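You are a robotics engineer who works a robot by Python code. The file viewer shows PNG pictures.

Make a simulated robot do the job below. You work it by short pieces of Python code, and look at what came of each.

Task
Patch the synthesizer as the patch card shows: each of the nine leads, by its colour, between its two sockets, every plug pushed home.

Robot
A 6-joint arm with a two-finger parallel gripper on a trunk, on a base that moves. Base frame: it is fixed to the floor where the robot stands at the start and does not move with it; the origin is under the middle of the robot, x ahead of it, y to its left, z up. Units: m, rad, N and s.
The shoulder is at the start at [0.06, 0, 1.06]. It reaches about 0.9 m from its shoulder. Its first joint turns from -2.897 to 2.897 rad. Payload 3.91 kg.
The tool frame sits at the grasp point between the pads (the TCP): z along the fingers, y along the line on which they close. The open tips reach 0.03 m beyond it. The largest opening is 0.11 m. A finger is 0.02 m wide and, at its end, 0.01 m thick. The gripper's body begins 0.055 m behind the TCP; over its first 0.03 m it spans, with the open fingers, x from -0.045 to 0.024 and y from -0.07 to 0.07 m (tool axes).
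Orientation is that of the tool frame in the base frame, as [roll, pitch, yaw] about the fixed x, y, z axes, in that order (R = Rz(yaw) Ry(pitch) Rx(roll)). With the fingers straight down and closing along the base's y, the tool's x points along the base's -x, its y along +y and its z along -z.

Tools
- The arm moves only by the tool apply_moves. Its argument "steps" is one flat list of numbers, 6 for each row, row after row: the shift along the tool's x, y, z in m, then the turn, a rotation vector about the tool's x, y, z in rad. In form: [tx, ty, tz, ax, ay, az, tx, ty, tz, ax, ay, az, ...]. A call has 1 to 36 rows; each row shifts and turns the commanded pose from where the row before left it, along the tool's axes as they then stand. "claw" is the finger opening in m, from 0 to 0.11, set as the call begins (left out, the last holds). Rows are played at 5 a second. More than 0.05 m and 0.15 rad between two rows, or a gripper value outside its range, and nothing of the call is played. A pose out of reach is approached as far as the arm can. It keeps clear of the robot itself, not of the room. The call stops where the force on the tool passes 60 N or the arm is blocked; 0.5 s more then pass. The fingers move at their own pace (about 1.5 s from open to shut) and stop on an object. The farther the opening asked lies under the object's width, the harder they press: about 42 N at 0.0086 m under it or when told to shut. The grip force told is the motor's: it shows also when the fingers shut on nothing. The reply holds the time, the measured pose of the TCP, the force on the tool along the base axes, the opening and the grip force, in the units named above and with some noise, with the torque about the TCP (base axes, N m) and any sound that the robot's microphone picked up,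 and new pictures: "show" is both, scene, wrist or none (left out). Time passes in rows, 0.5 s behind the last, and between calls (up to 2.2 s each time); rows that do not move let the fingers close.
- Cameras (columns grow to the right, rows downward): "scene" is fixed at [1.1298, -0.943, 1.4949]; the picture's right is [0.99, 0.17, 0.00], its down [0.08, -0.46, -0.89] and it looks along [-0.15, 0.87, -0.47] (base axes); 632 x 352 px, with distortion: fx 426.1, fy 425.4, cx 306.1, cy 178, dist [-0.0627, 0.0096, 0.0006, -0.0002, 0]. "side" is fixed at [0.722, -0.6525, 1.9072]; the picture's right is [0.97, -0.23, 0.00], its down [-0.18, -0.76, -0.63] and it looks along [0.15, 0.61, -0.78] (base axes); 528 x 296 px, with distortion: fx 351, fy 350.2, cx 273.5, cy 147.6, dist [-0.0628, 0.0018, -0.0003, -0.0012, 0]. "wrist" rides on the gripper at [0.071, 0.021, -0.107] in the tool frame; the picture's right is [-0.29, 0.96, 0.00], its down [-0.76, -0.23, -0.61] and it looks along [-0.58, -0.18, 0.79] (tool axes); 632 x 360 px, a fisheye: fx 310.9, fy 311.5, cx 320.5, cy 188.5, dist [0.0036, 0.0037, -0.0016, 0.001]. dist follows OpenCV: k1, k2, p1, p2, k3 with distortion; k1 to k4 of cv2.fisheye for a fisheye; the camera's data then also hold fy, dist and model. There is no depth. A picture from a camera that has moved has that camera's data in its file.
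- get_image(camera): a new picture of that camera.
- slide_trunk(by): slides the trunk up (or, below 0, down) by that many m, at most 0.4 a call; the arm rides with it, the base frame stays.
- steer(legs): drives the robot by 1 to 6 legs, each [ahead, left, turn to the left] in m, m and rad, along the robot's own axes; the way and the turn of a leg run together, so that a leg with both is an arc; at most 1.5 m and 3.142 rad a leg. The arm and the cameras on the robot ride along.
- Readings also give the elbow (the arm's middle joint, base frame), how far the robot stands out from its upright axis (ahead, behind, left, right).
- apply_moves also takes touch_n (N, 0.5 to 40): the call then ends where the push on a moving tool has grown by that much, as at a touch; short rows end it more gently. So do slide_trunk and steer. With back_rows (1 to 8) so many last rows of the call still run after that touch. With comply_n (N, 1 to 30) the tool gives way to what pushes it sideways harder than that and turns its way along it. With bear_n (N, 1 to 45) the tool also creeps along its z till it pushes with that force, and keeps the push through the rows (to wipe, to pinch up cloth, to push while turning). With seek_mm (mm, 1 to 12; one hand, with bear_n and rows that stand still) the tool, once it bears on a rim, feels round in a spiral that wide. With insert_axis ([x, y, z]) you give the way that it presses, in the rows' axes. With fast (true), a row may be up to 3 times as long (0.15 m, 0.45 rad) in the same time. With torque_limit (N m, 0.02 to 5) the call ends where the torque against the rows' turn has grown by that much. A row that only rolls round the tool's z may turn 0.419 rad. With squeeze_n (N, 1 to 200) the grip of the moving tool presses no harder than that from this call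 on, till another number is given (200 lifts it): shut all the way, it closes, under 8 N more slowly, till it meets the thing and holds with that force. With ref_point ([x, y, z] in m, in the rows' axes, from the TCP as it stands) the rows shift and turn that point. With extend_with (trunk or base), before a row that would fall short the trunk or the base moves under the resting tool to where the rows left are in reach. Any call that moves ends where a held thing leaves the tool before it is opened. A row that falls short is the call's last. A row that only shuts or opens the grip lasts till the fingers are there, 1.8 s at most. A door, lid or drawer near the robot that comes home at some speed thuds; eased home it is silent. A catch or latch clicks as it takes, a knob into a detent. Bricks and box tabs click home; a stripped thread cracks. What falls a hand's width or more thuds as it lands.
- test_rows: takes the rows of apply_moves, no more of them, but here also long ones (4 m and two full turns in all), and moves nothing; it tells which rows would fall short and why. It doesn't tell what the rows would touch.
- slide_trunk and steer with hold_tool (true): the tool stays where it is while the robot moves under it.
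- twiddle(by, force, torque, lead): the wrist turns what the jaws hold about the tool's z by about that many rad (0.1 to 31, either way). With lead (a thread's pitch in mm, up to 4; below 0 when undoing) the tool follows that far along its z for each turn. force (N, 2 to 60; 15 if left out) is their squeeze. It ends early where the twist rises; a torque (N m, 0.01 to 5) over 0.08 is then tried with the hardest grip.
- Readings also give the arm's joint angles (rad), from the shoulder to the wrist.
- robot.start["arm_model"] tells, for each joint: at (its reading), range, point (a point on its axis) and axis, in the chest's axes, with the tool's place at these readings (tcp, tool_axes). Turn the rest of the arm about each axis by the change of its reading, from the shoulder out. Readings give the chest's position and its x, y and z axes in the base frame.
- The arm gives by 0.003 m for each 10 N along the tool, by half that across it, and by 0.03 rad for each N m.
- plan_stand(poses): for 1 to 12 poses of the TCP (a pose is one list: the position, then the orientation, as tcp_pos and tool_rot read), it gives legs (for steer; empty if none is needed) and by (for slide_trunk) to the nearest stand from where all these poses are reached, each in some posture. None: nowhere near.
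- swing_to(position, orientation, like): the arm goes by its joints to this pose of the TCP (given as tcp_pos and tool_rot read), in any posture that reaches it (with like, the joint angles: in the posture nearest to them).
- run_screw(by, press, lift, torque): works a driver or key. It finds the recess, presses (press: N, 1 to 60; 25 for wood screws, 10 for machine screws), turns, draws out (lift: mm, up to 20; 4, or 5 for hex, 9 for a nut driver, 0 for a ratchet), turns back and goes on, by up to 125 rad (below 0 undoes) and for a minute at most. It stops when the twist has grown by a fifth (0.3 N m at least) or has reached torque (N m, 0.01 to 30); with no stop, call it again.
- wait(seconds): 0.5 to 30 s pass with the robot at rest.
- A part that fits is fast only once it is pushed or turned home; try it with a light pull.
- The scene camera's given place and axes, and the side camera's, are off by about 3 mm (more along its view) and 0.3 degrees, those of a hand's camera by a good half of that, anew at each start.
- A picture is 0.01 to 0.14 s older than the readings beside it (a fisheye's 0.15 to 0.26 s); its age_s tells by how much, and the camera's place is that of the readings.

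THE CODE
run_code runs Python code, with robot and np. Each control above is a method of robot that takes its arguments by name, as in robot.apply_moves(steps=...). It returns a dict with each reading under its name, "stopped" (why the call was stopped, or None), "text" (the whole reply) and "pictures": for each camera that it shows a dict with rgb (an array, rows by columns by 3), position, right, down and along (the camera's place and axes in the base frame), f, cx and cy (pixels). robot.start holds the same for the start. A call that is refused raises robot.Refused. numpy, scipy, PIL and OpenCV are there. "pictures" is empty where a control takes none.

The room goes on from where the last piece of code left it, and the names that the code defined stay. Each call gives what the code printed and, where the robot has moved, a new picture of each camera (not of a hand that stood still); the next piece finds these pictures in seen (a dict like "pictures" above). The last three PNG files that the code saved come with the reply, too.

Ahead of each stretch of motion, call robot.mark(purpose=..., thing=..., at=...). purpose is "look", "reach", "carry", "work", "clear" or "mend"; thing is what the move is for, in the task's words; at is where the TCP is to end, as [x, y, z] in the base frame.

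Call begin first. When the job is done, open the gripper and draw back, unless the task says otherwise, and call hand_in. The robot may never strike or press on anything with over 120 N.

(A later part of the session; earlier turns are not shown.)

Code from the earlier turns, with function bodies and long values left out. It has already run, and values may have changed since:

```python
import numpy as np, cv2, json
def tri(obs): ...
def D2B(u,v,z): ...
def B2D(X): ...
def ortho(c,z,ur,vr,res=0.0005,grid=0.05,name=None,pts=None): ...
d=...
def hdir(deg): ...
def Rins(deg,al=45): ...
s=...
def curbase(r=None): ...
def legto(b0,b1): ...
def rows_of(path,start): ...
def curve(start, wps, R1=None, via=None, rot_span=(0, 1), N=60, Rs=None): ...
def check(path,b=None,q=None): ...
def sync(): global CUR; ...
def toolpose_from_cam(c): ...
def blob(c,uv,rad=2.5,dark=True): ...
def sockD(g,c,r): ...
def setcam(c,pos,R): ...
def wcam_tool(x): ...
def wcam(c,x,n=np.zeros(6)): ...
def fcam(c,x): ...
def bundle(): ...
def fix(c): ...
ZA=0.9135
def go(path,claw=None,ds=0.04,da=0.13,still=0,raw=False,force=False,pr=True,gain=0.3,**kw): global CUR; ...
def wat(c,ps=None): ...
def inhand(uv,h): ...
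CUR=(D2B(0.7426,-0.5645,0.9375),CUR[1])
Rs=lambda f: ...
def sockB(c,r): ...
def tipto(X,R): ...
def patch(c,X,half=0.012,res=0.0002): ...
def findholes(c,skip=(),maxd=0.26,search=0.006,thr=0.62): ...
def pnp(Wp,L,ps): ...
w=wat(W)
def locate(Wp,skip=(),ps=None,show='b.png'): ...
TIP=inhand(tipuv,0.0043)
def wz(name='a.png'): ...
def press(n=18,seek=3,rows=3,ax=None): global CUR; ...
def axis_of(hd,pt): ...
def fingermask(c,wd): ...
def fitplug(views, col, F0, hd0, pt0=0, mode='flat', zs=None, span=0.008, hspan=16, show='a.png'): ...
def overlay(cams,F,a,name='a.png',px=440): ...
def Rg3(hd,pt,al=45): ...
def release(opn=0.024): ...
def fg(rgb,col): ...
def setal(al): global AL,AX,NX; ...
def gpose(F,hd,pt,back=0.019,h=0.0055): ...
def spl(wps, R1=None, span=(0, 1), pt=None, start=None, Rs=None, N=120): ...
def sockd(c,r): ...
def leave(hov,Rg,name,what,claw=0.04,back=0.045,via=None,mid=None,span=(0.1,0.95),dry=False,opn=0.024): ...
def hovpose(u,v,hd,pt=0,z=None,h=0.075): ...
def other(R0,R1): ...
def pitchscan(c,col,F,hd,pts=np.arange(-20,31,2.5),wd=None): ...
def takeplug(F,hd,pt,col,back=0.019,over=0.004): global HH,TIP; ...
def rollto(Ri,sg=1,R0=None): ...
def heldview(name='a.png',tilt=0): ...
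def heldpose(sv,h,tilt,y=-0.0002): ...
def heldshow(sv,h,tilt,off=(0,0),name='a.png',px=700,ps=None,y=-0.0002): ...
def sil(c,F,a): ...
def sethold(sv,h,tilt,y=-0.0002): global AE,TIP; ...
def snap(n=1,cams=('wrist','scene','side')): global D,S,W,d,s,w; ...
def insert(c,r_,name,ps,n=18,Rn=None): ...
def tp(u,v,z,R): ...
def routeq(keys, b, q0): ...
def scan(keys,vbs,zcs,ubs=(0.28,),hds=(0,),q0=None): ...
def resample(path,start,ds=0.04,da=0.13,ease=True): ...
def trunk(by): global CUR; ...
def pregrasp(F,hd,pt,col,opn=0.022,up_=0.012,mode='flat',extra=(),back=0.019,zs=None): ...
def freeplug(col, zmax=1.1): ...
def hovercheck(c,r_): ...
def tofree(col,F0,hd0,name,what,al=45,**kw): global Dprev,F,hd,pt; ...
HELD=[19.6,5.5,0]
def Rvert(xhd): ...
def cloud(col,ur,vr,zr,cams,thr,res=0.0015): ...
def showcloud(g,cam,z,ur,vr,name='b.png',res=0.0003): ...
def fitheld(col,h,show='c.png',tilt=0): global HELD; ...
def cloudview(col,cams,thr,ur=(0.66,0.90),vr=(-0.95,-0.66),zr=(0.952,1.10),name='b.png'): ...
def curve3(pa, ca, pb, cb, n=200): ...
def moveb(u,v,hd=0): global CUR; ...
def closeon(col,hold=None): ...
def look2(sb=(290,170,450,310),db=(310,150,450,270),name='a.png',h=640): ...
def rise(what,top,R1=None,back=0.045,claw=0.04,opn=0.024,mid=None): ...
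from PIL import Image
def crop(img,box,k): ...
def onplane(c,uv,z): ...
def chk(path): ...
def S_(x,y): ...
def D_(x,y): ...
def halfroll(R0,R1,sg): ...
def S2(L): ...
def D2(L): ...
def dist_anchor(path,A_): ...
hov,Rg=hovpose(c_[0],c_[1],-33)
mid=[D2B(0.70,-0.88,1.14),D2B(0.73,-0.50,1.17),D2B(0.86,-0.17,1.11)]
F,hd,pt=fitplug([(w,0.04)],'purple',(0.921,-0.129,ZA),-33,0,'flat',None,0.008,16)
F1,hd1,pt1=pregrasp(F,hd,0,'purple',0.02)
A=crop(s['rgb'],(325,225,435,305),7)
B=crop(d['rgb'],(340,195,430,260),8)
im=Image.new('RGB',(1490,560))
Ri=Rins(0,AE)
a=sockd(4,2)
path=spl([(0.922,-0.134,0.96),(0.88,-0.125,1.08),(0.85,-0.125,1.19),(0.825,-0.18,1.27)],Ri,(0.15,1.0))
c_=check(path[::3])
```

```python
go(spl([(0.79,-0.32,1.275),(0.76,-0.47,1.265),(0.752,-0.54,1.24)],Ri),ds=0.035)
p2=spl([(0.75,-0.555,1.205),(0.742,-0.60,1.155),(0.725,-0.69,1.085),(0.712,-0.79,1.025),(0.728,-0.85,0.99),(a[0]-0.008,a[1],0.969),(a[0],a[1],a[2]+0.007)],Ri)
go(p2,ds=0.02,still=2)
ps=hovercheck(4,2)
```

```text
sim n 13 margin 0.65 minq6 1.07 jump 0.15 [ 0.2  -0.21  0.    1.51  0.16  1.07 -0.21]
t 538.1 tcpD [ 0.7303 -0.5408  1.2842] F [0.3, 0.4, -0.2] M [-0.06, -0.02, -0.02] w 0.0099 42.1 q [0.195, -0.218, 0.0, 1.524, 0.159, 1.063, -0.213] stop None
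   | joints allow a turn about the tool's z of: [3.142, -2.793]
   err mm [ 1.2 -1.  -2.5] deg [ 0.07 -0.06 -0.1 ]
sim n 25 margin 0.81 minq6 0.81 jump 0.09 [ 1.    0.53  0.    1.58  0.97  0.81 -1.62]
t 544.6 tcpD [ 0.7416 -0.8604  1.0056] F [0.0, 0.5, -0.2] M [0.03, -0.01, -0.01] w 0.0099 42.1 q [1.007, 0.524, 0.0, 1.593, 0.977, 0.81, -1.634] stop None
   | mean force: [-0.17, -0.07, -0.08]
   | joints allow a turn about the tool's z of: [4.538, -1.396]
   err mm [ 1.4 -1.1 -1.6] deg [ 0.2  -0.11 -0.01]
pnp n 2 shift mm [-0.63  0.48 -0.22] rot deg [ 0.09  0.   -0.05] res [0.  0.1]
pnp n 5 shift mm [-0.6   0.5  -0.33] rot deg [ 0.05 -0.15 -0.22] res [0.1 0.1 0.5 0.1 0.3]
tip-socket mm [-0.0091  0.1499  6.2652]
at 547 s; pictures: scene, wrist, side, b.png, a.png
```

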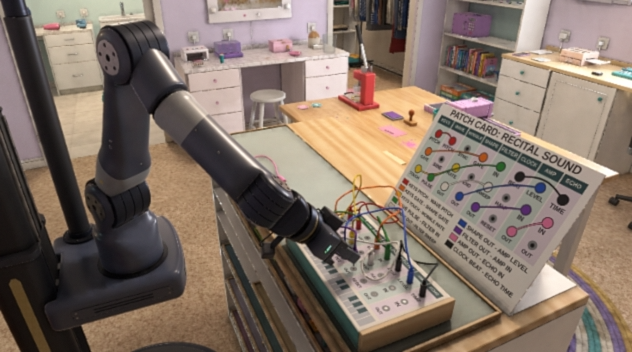

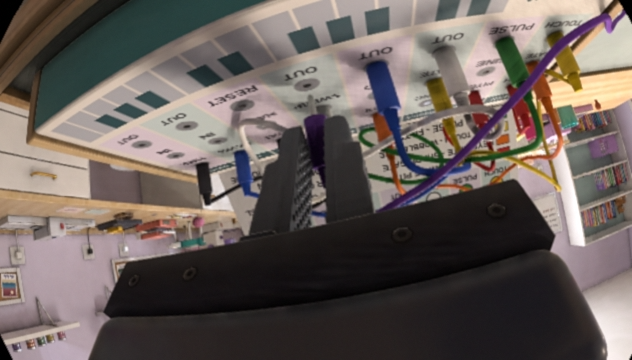

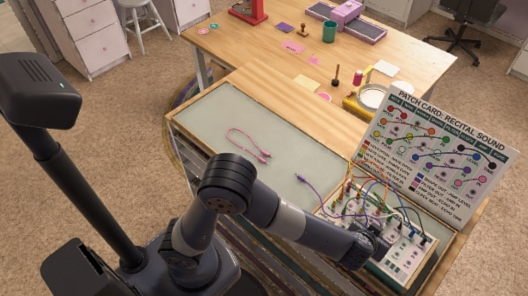

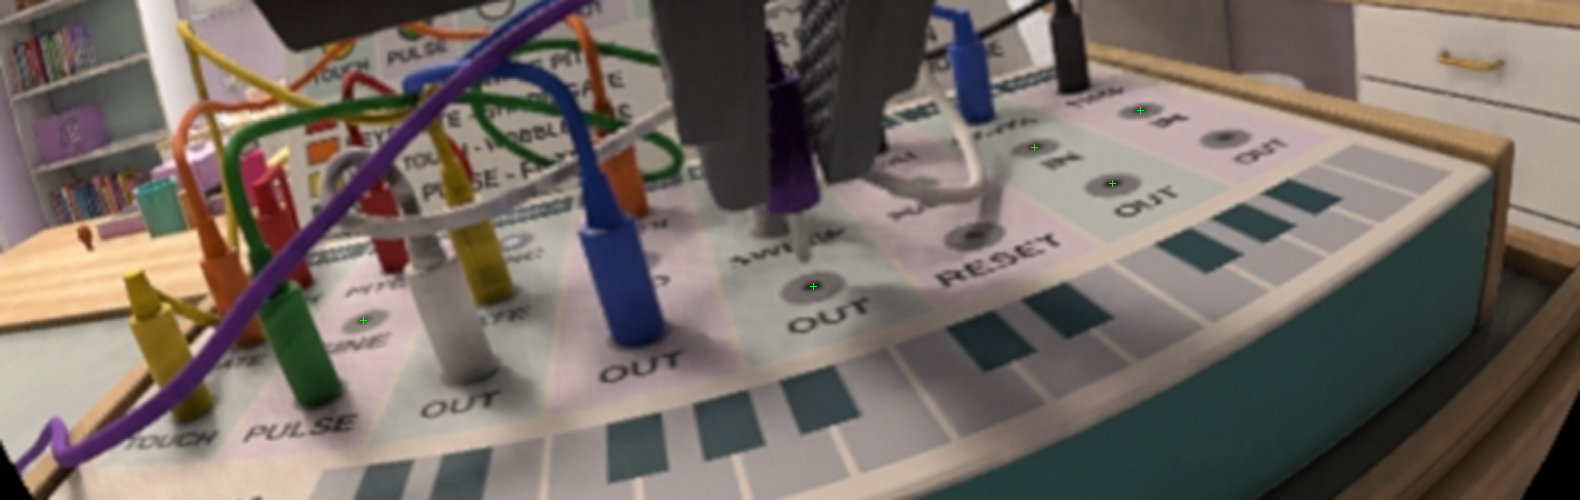

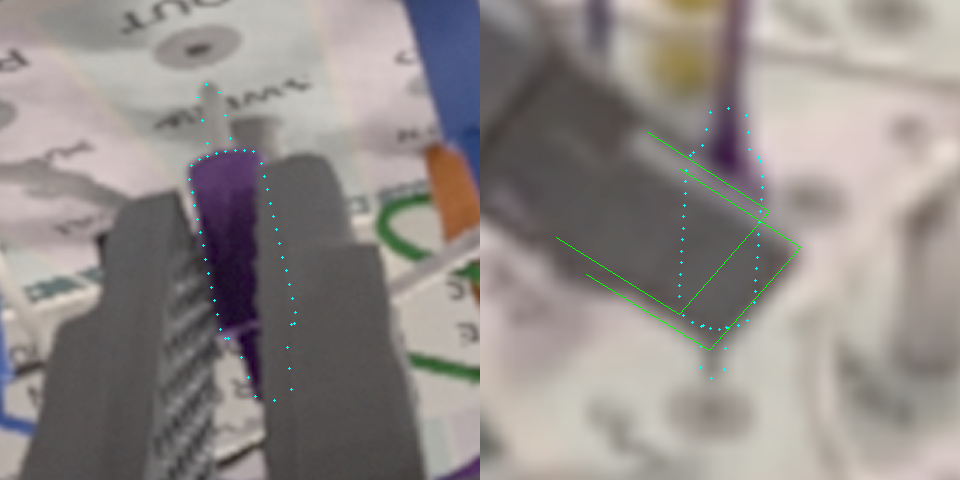

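```python
insert(4,2,'purple plug into FILTER OUT',ps)
ortho(d,ZA,(0.68,0.98),(-0.76,-0.40),res=0.0004,name='b.png')
A=crop(s['rgb'],(285,185,335,235),10); B=crop(d['rgb'],(285,160,335,210),10)
im=Image.new('RGB',(1000,500)); im.paste(A,(0,0)); im.paste(B,(500,0)); im.save('a.png')
```

```text
sim n 2 margin 1.07 minq6 0.8 jump 0.01 [ 1.    0.54  0.    1.58  0.98  0.8  -1.64]
   err mm [-1.8 -0.  -0.7] deg [ 0.2  -0.18 -0.18]
t 552.6 tcpD [ 0.7397 -0.8589  0.9851] F [-3.5, -0.5, 1.2] M [0.01, 0.14, 0.06] w 0.01 41.9 q [1.023, 0.562, 0.0, 1.637, 1.115, 0.784, -1.803] stop stopped in row 3: it sank and bears again, or is held from two sides; the commanded pose is now the measured one
   | mean force: [0.2, 0.27, 6.75]
   | joints allow a turn about the tool's z of: [4.712, -1.222]
   | the tool went since the first touch: [-0.0016, -0.0004, -0.0069]
   | heard: snap
   | stopped in row 3: it sank and bears again, or is held from two sides; the commanded pose is now the measured one
moved mm [  0.7739   0.8069 -15.2   ]
no pnp operands could not be broadcast together with shapes (1,0) (3,)
at 553 s; pictures: scene, wrist, side, b.png, a.png
```

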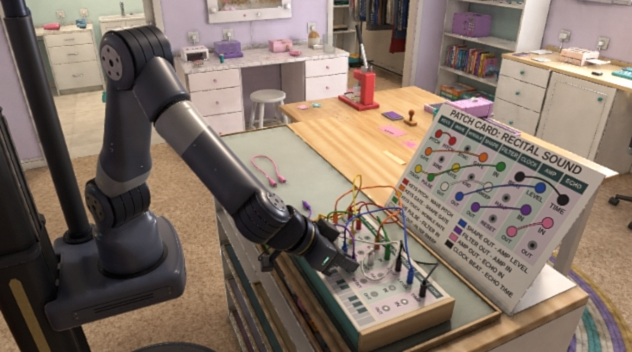

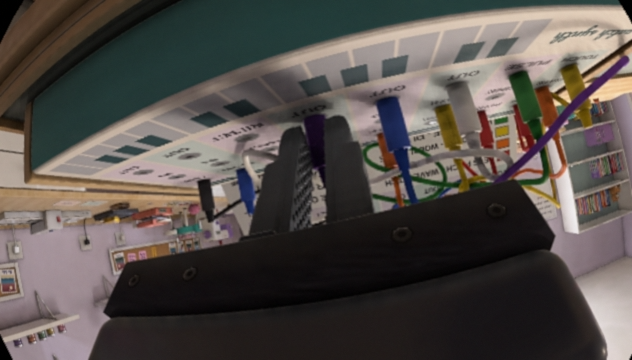

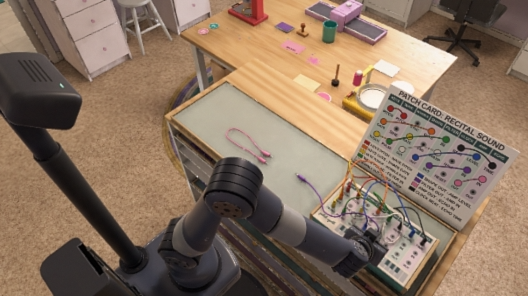

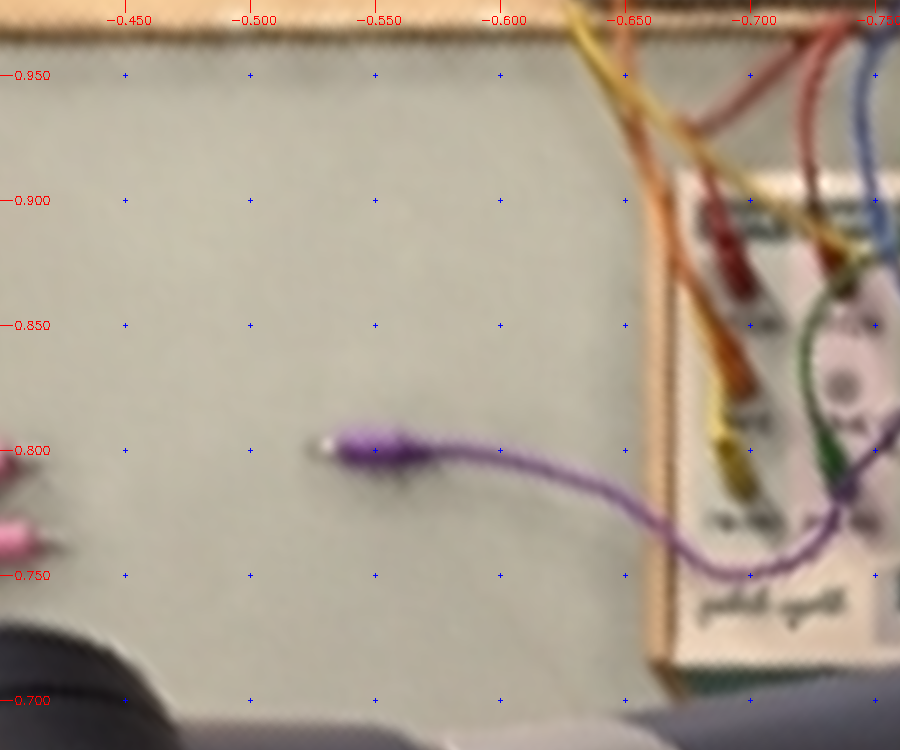

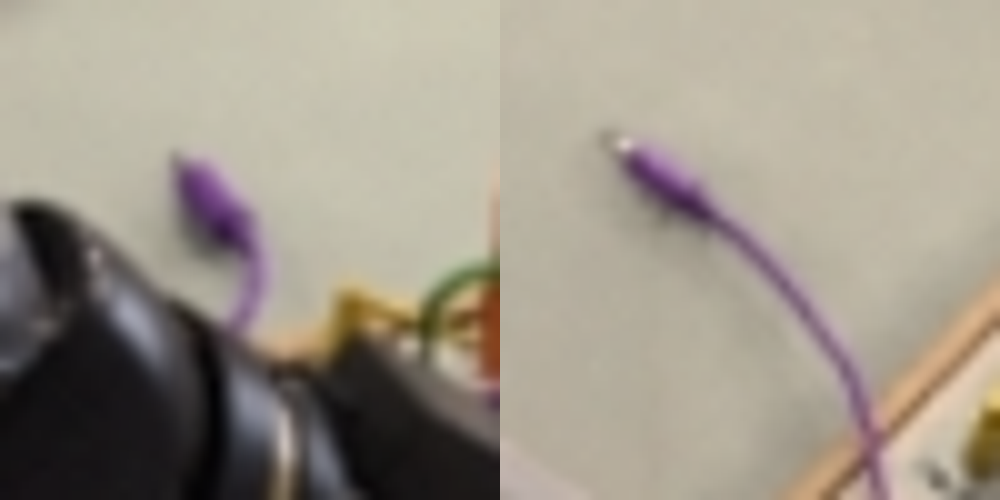

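```python
for nm,ob in [('pin',[(s,(285+177.5/10-.5,185+157.5/10-.5)),(d,(285+107.5/10-.5,160+137.5/10-.5))]),('rel',[(s,(285+243/10-.5,185+226/10-.5)),(d,(285+212.5/10-.5,160+213.5/10-.5))])]:
    X,res=tri(ob); print(nm,B2D(X),res)
setal(42)
c_=B2D(D2B(0.802,-0.536,ZA)-0.019*hdir(89))
hov,Rg=hovpose(c_[0],c_[1],89,0)
Dprev=d
leave(hov,Rg,'purple plug in FILTER OUT','purple lead, second plug',0.045,mid=[D2B(0.675,-0.83,1.11),D2B(0.74,-0.66,1.12)],back=0.055,opn=0.022)
F,hd,pt=fitplug([(w,0.045)],'purple',(0.802,-0.536,ZA),89,0,'flat',None,0.008,16)
pitchscan(s,'purple',F,hd); pitchscan(Dprev,'purple',F,hd); pitchscan(w,'purple',F,hd)
overlay([w,s,Dprev],F,axis_of(hd,0),'b.png')
```

```text
pin [ 0.8012 -0.5243  0.9129] [array([-0.16,  0.11]), array([ 0.1 , -0.11])]
rel [ 0.7976 -0.5738  0.9206] [array([-0.24,  0.16]), array([ 0.14, -0.16])]
sim n 21 margin 0.46 minq6 0.81 jump 0.25 [0.45 0.63 0.   1.37 0.66 1.51 0.97]
sim n 1 margin 1.03 minq6 0.78 jump 0.01 [ 1.02  0.57  0.    1.63  1.11  0.78 -1.8 ]
   err mm [-0.9 -0.6 -0.9] deg [0. 0. 0.]
sim n 21 margin 0.46 minq6 0.81 jump 0.25 [0.45 0.63 0.   1.37 0.66 1.51 0.97]
t 558.1 tcpD [ 0.8026 -0.5677  1.0121] F [-0.4, 0.2, 0.5] M [0.0, -0.01, 0.02] w 0.0451 0.0 q [0.447, 0.625, 0.0, 1.382, 0.656, 1.504, 0.977] stop None
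   | joints allow a turn about the tool's z of: [1.92, -3.84]
   err mm [ 1.1 -0.4  0.5] deg [-0.21 -0.1  -0.27]
plug front [ 0.7992 -0.5356  0.9135] heading 89.5 pitch 0.0 score 21.5
[[2.5, 17.83, 0.87, 0.48], [5.0, 17.78, 0.89, 0.76], [0.0, 17.75, 0.91, 0.28], [7.5, 17.62, 0.85, 0.96]]
[[2.5, 15.9, 0.5, 0.3], [0.0, 15.88, 0.65, 0.3], [5.0, 15.87, 0.59, 0.53], [-2.5, 15.84, 0.63, 0.15]]
[[5.0, 18.32, 0.29, 0.43], [7.5, 18.3, 0.54, 0.66], [2.5, 18.29, 0.18, 0.16], [0.0, 18.22, 0.06, 0.05]]
at 558 s; pictures: scene, wrist, side, a.png, b.png
```

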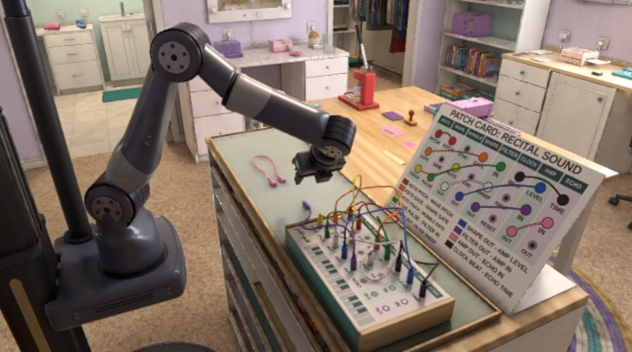

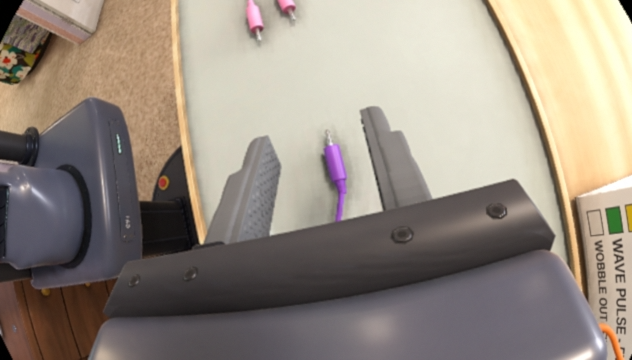

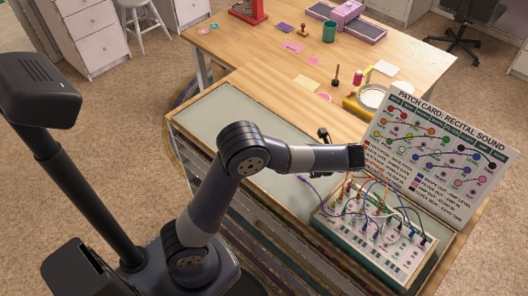

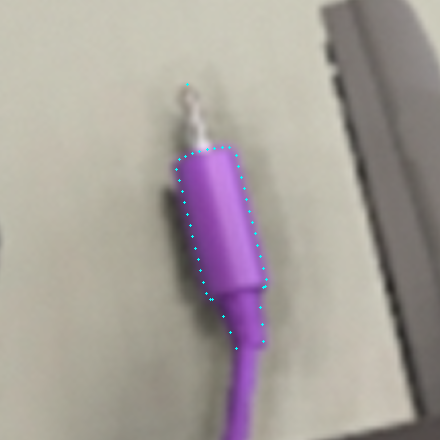

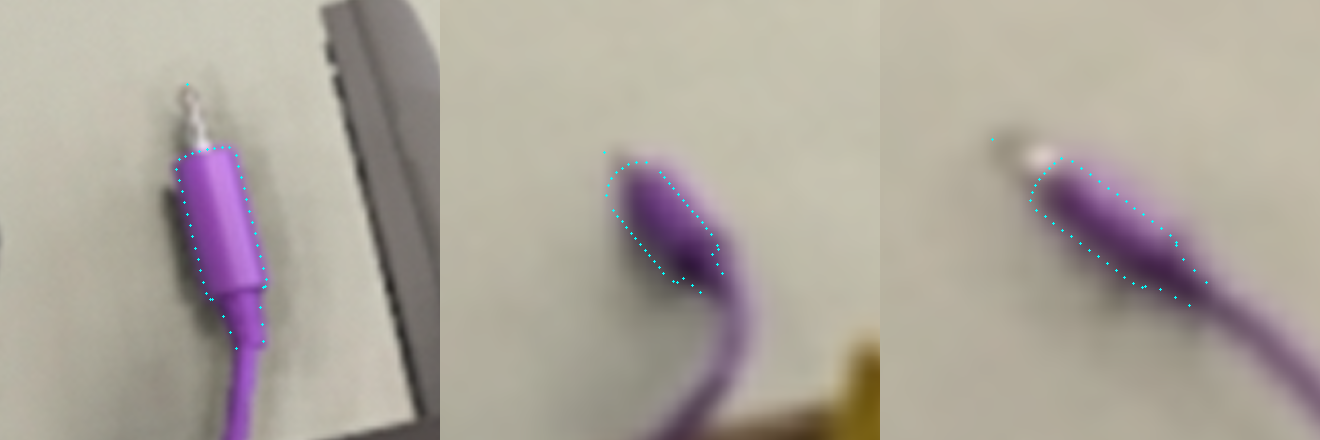

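```python
robot.mark(purpose='reach',thing='purple lead, second plug',at=[float(x) for x in gpose(F,hd,2)[0]])
F1,hd1,pt1=pregrasp(F,hd,2,'purple',0.022)
print(np.linalg.norm(F1-F),hd1-hd,pt1)
if np.linalg.norm(F1-F)<0.004 and abs(hd1-hd)<4:
    ok=takeplug(F1,hd1,2,'purple'); print(ok,HELD,AE)
look2(name='b.png')
```

```text
sim n 5 margin 0.52 minq6 1.37 jump 0.05 [0.44 0.71 0.   1.44 0.64 1.37 0.89]
   err mm [ 0.8  0.7 -0.9] deg [-0.02 -0.2  -0.31]
plug front [ 0.7994 -0.5376  0.9135] heading 88.9 pitch 0.0 score 16.5
0.0020562510829398822 -0.5577412621557443 0
sim n 9 margin 0.65 minq6 1.34 jump 0.02 [0.44 0.74 0.   1.45 0.65 1.34 0.87]
t 561.4 tcpD [ 0.7978 -0.5697  0.9379] F [0.8, -0.3, 2.4] M [-0.01, 0.0, 0.01] w 0.022 0.0 q [0.44, 0.721, 0.0, 1.466, 0.649, 1.335, 0.873] stop stopped in row 7: the force on the tool changed by as much as was asked; the commanded pose now lies on the row's line, as far along as the tool got
   | joints allow a turn about the tool's z of: [2.094, -3.84]
   | stopped in row 7: the force on the tool changed by as much as was asked; the commanded pose now lies on the row's line, as far along as the tool got
   err mm [-1.  -1.6  3.7] deg [ 0.08 -0.14 -0.27]
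touch at mm -0.005913927160761112
sim n 1 margin 0.66 minq6 1.34 jump 0.01 [0.44 0.73 0.   1.45 0.65 1.34 0.87]
t 562.1 tcpD [ 0.7984 -0.5696  0.9383] F [0.7, 0.4, 0.4] M [-0.02, 0.01, -0.01] w 0.0107 42.2 q [0.44, 0.721, 0.0, 1.464, 0.648, 1.337, 0.876] stop None
   | mean force: [0.01, -0.19, 0.9]
   | joints allow a turn about the tool's z of: [2.094, -3.84]
   err mm [-0.1 -1.4  0.6] deg [ 0.01 -0.02 -0.11]
held: front 20.0 mm, y 0.00 mm, yaw 0.3 deg, score 6.7
True [np.float64(19.803432960162947), 5.5, 0] 42
at 562 s; pictures: scene, wrist, side, a.png, c.png, b.png
```

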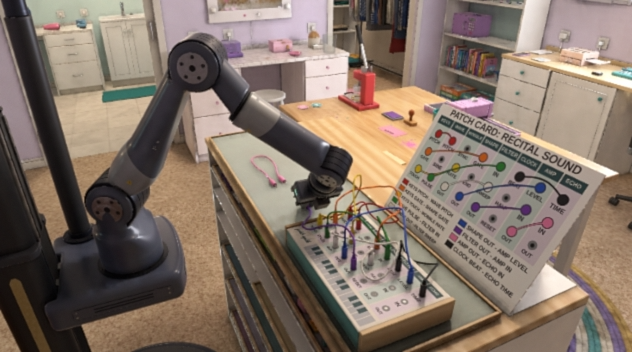

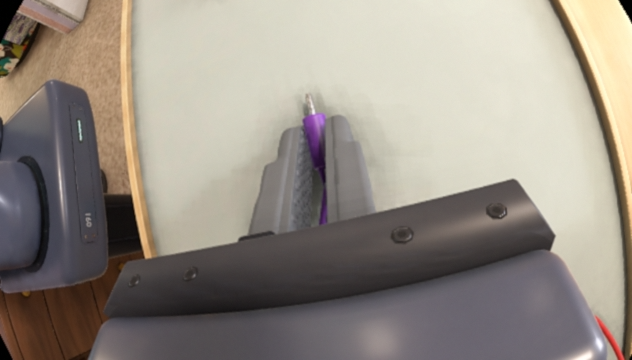

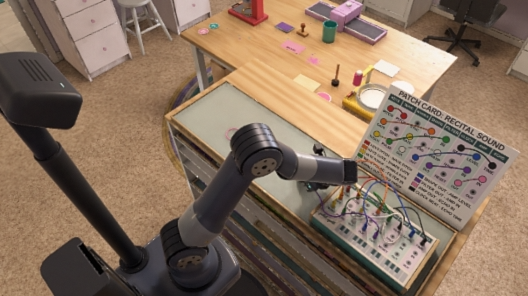

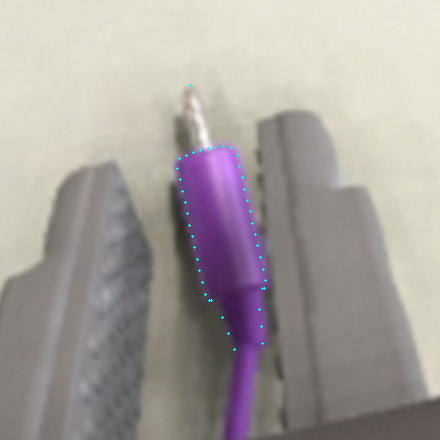

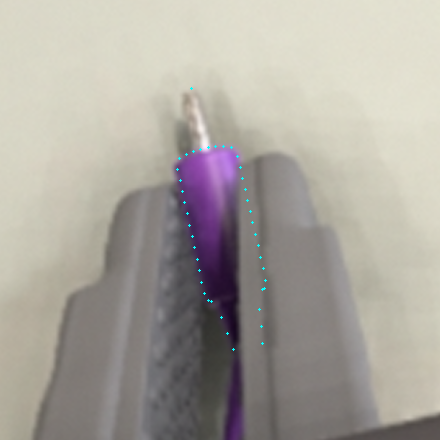

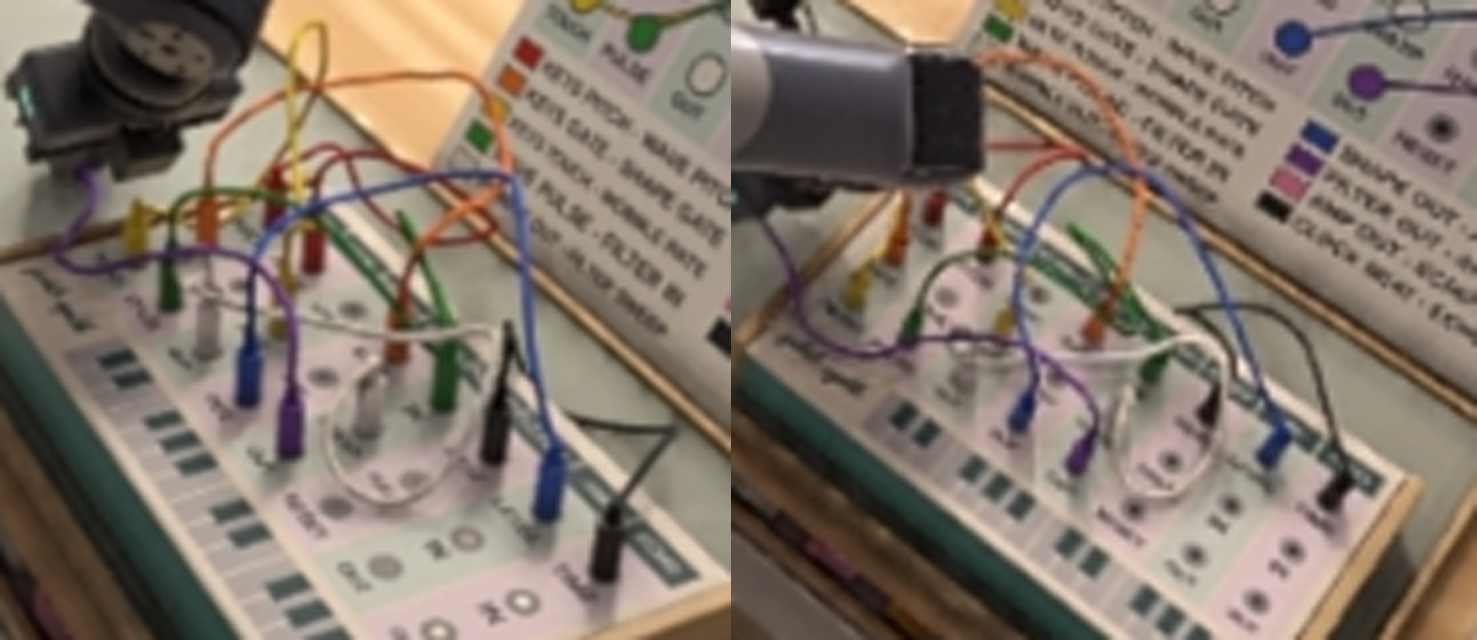

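```python
HELD[1]=5.2;sethold(*HELD)
Ri=Rins(0,AE)
b=sockd(6,1)
wp=[(0.795,-0.54,0.96),(0.76,-0.63,1.11),(0.745,-0.755,1.205),(0.75,-0.86,1.24),(0.84,-0.892,1.215),(0.935,-0.895,1.145),(0.978,-0.905,1.085),(0.975,-0.928,1.045)]
path=spl(wp,Ri,(0.08,0.5)); chk(path)
dist_anchor(path,np.array([0.763,-0.86,0.99]))
c_=check(path[::3])
if c_[1]>0.2:
    robot.mark(purpose='carry',thing='purple lead, second plug to AMP IN',at=[float(x) for x in tp(b[0],b[1],b[2]+0.007,Ri)[0]])
    go(path,ds=0.033,still=1)
    snap(); look2()
```

```text
sim n 41 margin 0.5 minq6 1.01 jump 0.18 [ 0.78  0.95  0.    0.63  0.66  1.01 -0.98]
margin 0.50 minq5 1.01 jump 0.18 qend [ 0.78  0.95  0.    0.63  0.66  1.01 -0.98]
[ 0.799 -0.525  0.919] 0.294
[ 0.793 -0.545  0.971] 0.268
[ 0.783 -0.569  1.021] 0.249
[ 0.77  -0.598  1.068] 0.245
[ 0.76  -0.63   1.111] 0.251
[ 0.753 -0.67   1.149] 0.262
[ 0.747 -0.715  1.183] 0.275
[ 0.745 -0.764  1.209] 0.285
[ 0.747 -0.824  1.232] 0.294
[ 0.753 -0.865  1.24 ] 0.3
[ 0.805 -0.887  1.226] 0.29
[ 0.86  -0.893  1.205] 0.282
[ 0.906 -0.894  1.172] 0.272
[ 0.947 -0.896  1.133] 0.265
[ 0.978 -0.904  1.087] 0.26
[ 0.975 -0.928  1.045] 0.242
sim n 40 margin 0.5 minq6 1.02 jump 0.18 [ 0.77  0.92  0.    0.63  0.65  1.02 -0.95]
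sim n 33 margin 0.5 minq6 1.01 jump 0.18 [ 0.78  0.95  0.    0.63  0.66  1.01 -0.98]
t 569.4 tcpD [ 0.9504 -0.9278  1.0923] F [0.3, -0.5, 0.1] M [0.01, 0.01, 0.03] w 0.0107 42.0 q [0.782, 0.927, 0.0, 0.651, 0.661, 1.004, -0.977] stop None
   | joints allow a turn about the tool's z of: [3.84, -1.92]
   err mm [-1.2  0.   1.4] deg [-0.23 -0.03 -0.24]
at 569 s; pictures: scene, wrist, side, a.png
```

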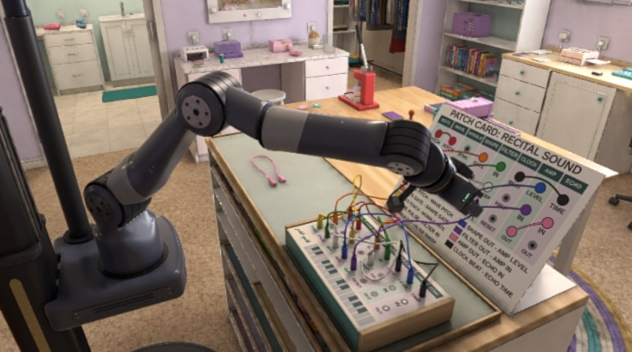

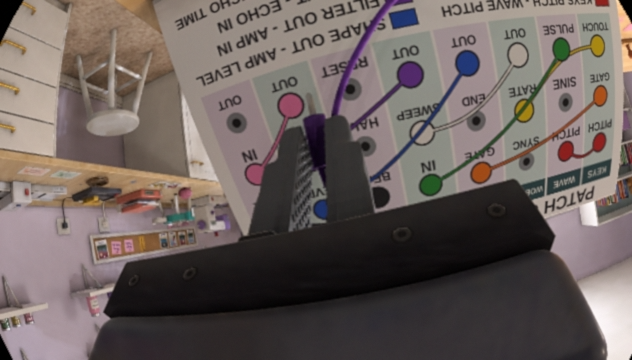

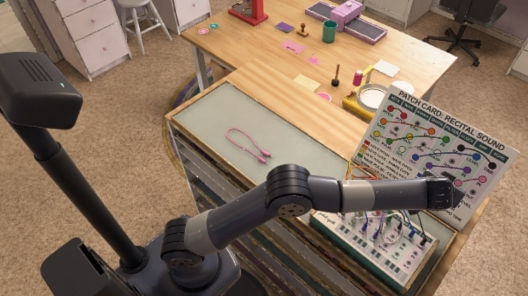

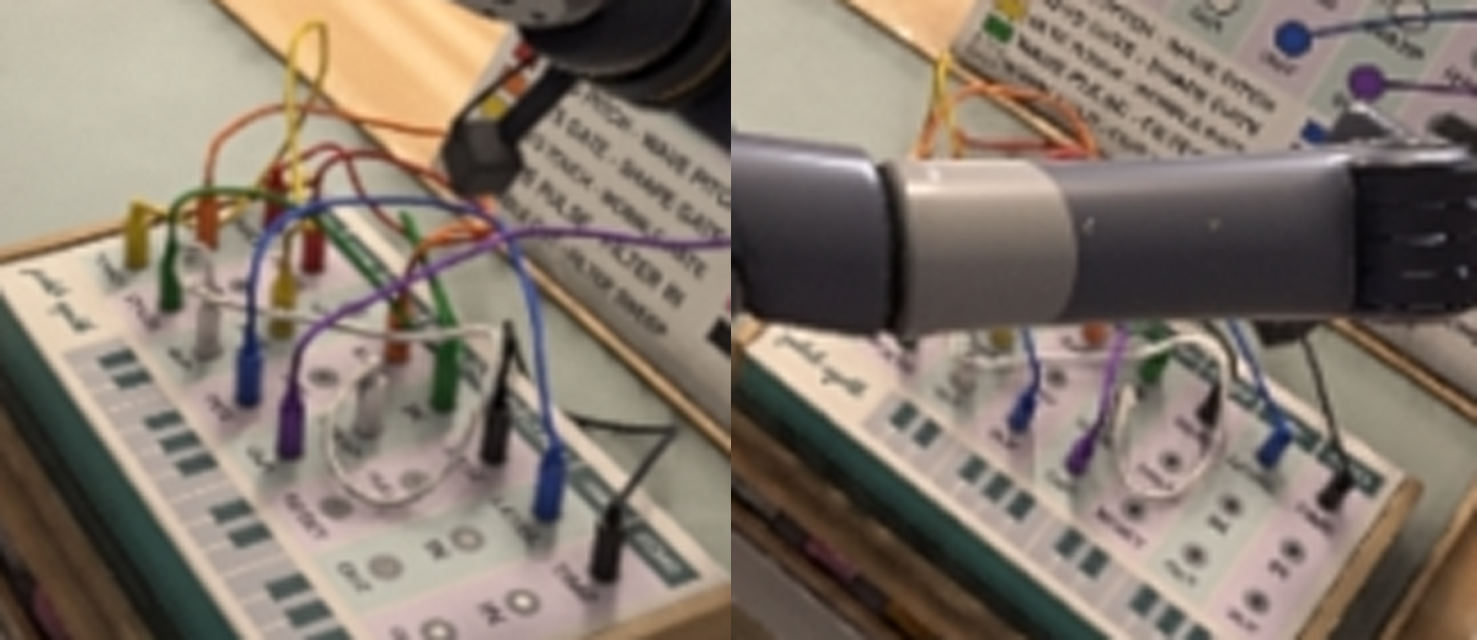

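```python
path=spl([(0.962,-0.946,1.015),(0.91,-0.946,1.02),(0.85,-0.942,1.026),(0.808,-0.939,1.008),(0.799,-0.937,0.98),(b[0],b[1],b[2]+0.007)],Ri)
go(path,ds=0.016,still=2)
ps=hovercheck(6,1)
look2(name='c.png')
```

```text
sim n 18 margin 0.59 minq6 0.89 jump 0.07 [ 1.04  0.73  0.    1.28  0.96  0.89 -1.57]
t 573.4 tcpD [ 0.7779 -0.9363  1.0056] F [-1.2, -0.5, 0.8] M [-0.02, -0.06, 0.0] w 0.0107 42.2 q [1.037, 0.721, 0.0, 1.29, 0.965, 0.892, -1.583] stop None
   | mean force: [0.28, -0.02, -0.23]
   | joints allow a turn about the tool's z of: [4.538, -1.396]
   err mm [ 0.2 -0.8 -0.8] deg [-0.11 -0.02  0.17]
pnp n 6 shift mm [-0.21 -0.6  -0.02] rot deg [-0.06 -0.06  0.02] res [0.1 0.  0.1 0.2 0.2 0.3]
pnp n 6 shift mm [-0.26 -0.62  0.01] rot deg [-0.06 -0.05  0.  ] res [0.1 0.  0.1 0.3 0.1 0.3]
tip-socket mm [-0.1662 -0.9069  6.774 ]
at 573 s; pictures: scene, wrist, side, b.png, a.png, c.png
```

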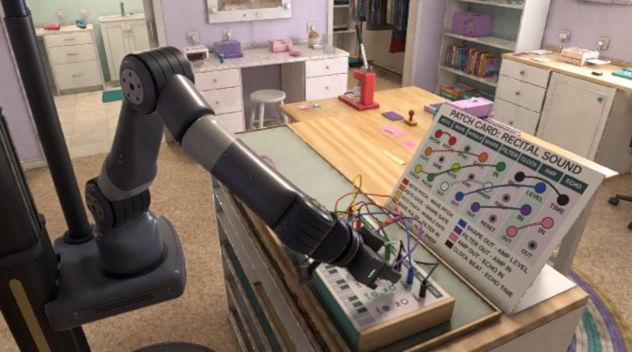

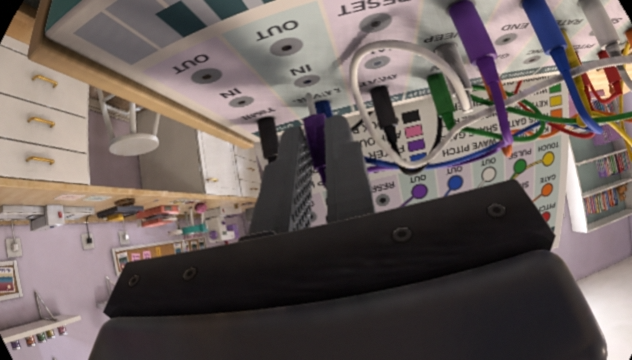

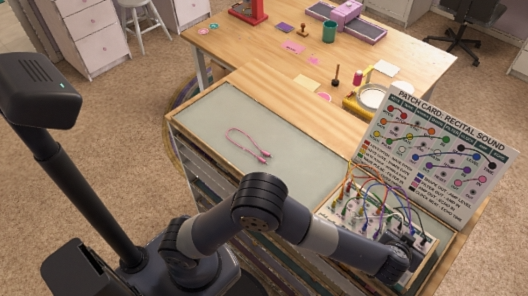

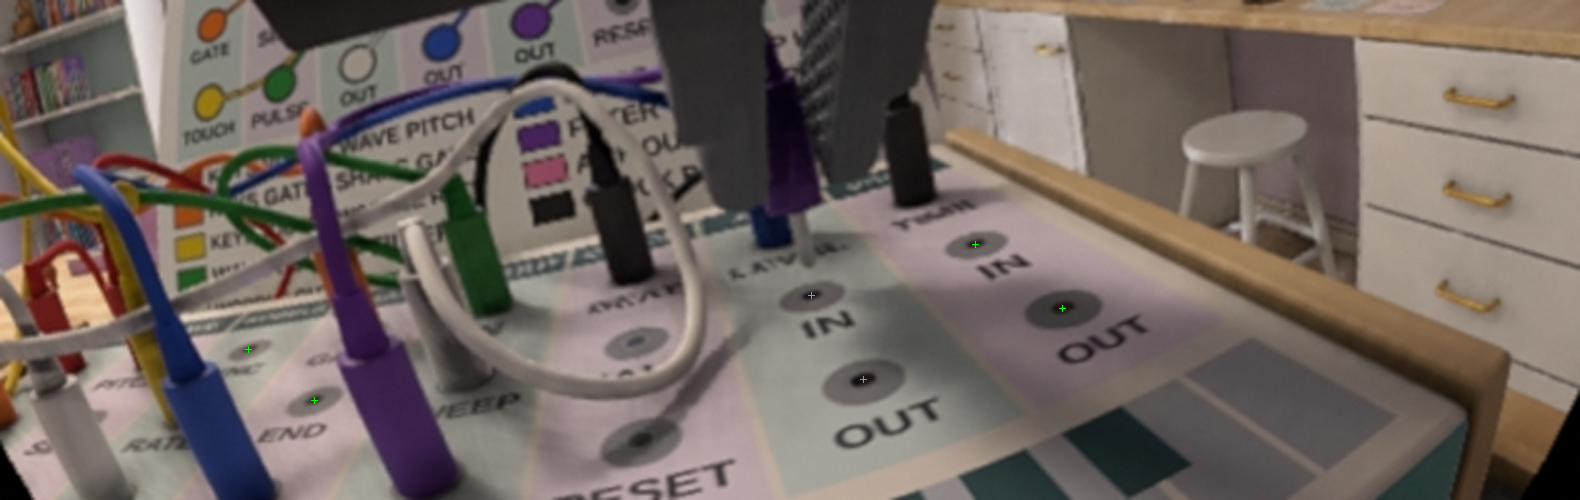

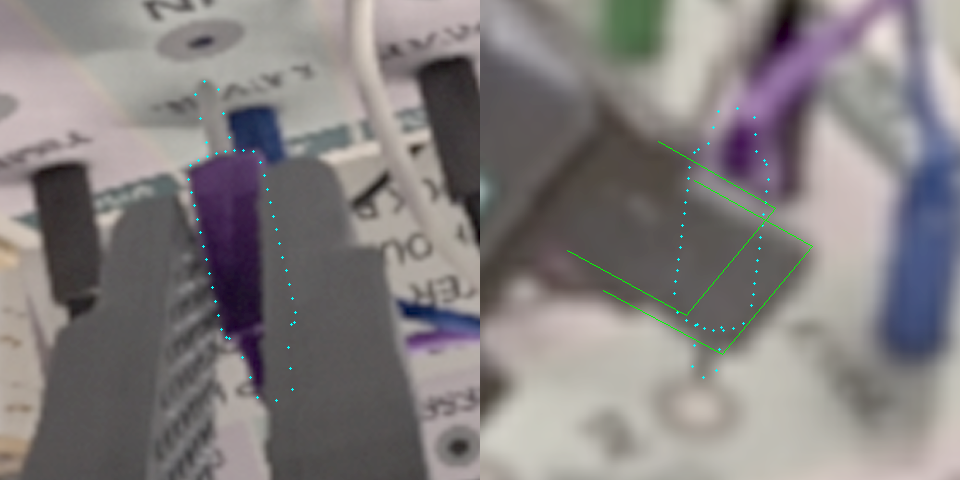

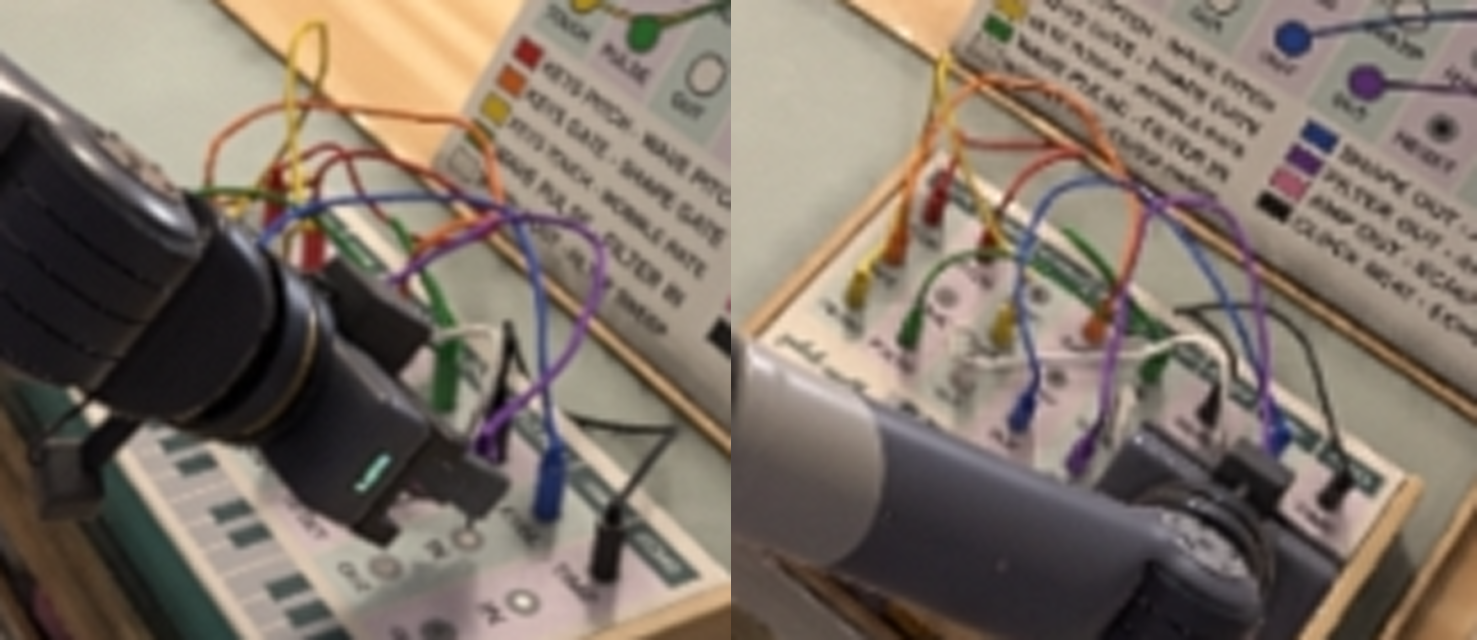

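```python
insert(6,1,'purple plug into AMP IN',ps)
Image.fromarray(w['rgb'][::-1,::-1][160:360]).resize((1580,500),Image.BICUBIC).save('b.png')
ortho(d,ZA,(0.64,0.98),(-0.70,-0.16),res=0.0004,name='a.png')
```

```text
sim n 2 margin 1.12 minq6 0.88 jump 0.01 [ 1.03  0.74  0.    1.29  0.97  0.88 -1.59]
   err mm [ 0.4 -1.2  0.6] deg [-0.07 -0.01  0.12]
t 578.6 tcpD [ 0.7758 -0.9363  0.9844] F [-0.3, 0.1, 1.1] M [0.07, 0.0, 0.03] w 0.0107 42.2 q [1.054, 0.761, 0.0, 1.326, 1.084, 0.883, -1.719] stop stopped in row 3: it sank and bears again, or is held from two sides; the commanded pose is now the measured one
   | mean force: [-1.38, -0.02, 7.18]
   | joints allow a turn about the tool's z of: [4.712, -1.222]
   | the tool went since the first touch: [-0.0011, -0.0012, -0.0075]
   | heard: snap
   | stopped in row 3: it sank and bears again, or is held from two sides; the commanded pose is now the measured one
moved mm [ -2.4675  -0.2855 -16.1   ]
no pnp operands could not be broadcast together with shapes (1,0) (3,)
at 579 s; pictures: scene, wrist, side, b.png, a.png
```

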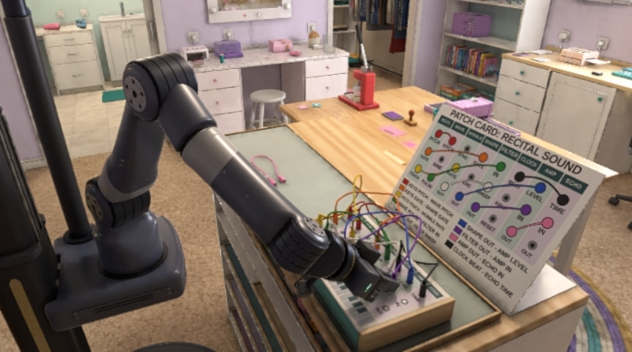

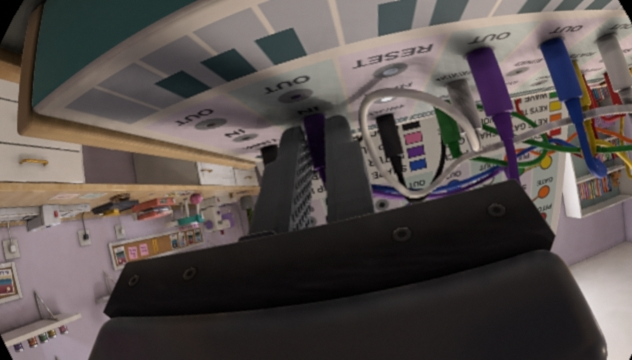

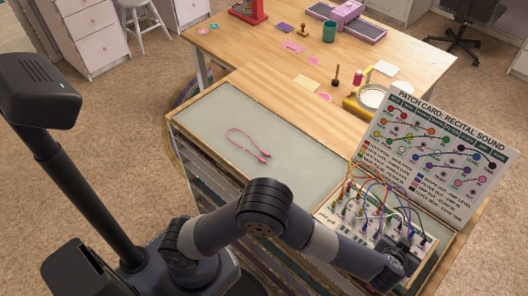

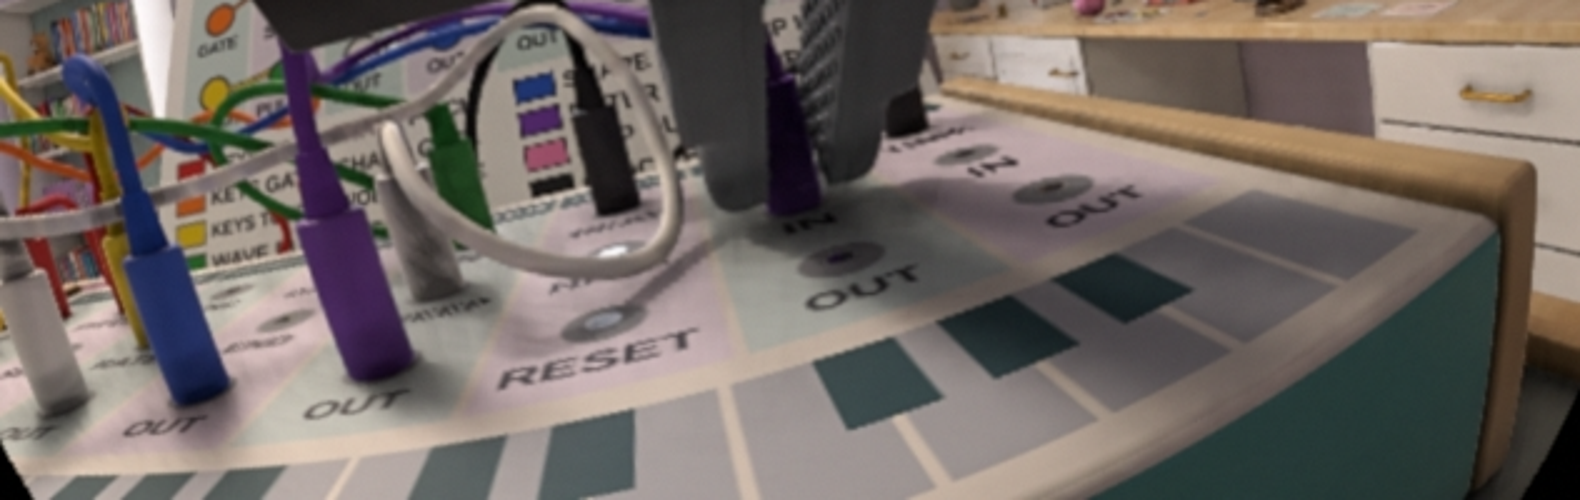

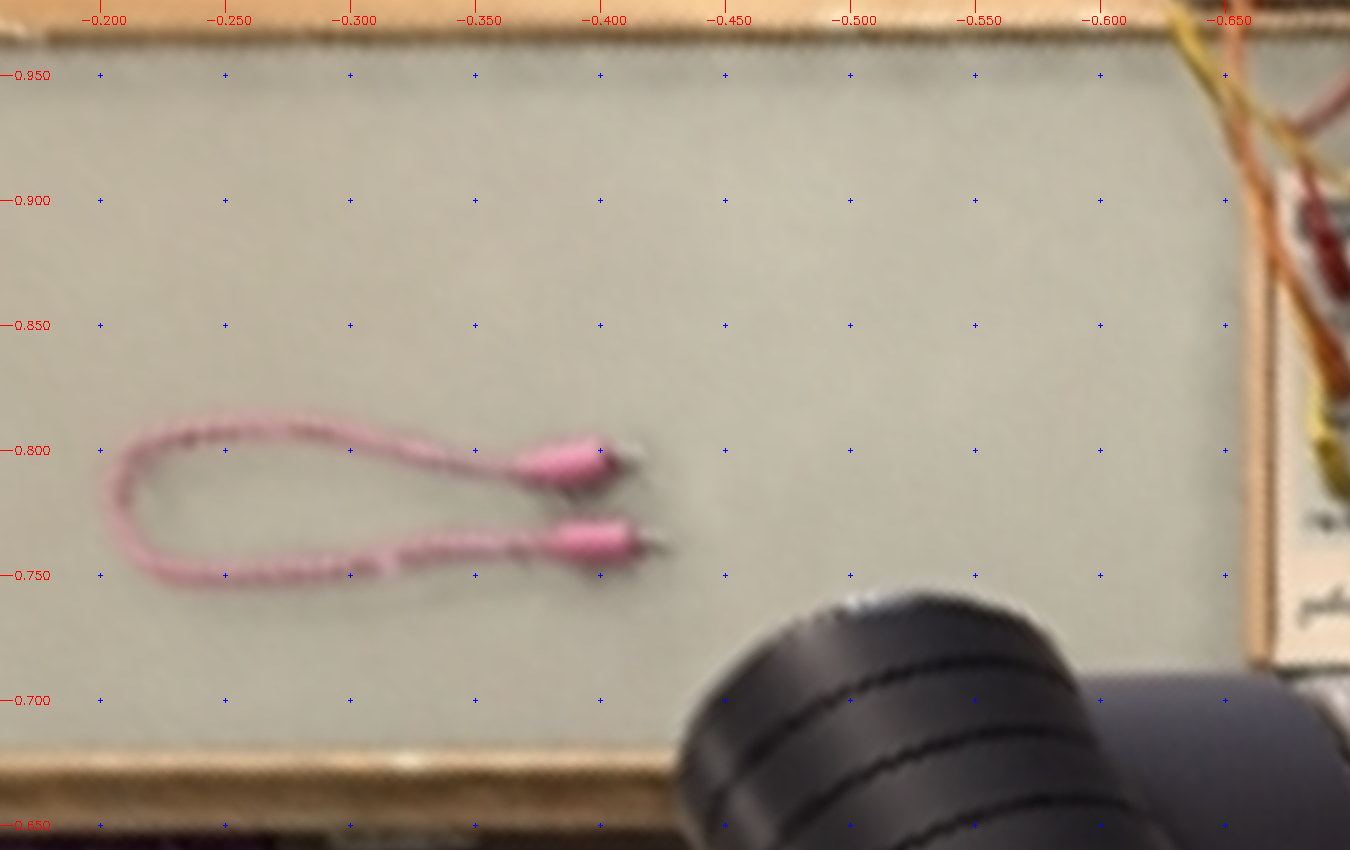

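```python
setal(45)
c_=B2D(D2B(0.7635,-0.414,ZA)-0.019*hdir(-90))
hov,Rg=hovpose(c_[0],c_[1],-90)
o=other(CUR[1],Rg)
mid=[D2B(0.675,-0.89,1.13),D2B(0.70,-0.60,1.15),D2B(0.755,-0.41,1.10)]
for via in (None,o):
    try:
        r_=leave(hov,Rg,'purple plug in AMP IN','pink lead, first plug',0.04,via=via,mid=mid,back=0.06,dry=True)
    except Exception as e: print(e)
for al in (25,30,35,40,45):
    R_=Rins(0,al); t_=np.array([0.0177,0,0.049])
    P=[(D2B(*p)-R_@t_,R_) for p in [(0.80,-0.974,0.94),(0.80,-0.974,1.0),(0.72,-0.93,1.1),(0.72,-0.8,1.12)]]
    print(al,end=' '); check(P)
```

```text
sim n 23 margin 0.38 minq6 0.91 jump 0.14 [-0.57  0.63  0.    1.4  -0.64  1.6  -0.85]
sim n 38 margin -2.79 minq6 0.88 jump 0.28 [-0.57  0.63  0.    1.4   5.65  1.6  -0.85]
25 sim n 4 margin 0.83 minq6 1.0 jump 0.36 [ 1.16  0.15  0.    1.76  1.25  1.06 -1.74]
30 sim n 4 margin 0.84 minq6 0.96 jump 0.36 [ 1.13  0.14  0.    1.71  1.12  1.05 -1.61]
35 sim n 4 margin 0.84 minq6 0.94 jump 0.35 [ 1.09  0.14  0.    1.65  0.99  1.05 -1.49]
40 sim n 4 margin 0.83 minq6 0.93 jump 0.35 [ 1.06  0.15  0.    1.6   0.86  1.06 -1.36]
45 sim n 4 margin 0.8 minq6 0.94 jump 0.35 [ 1.02  0.16  0.    1.54  0.74  1.09 -1.25]
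at 579 s; pictures: none, as the robot has not moved
```

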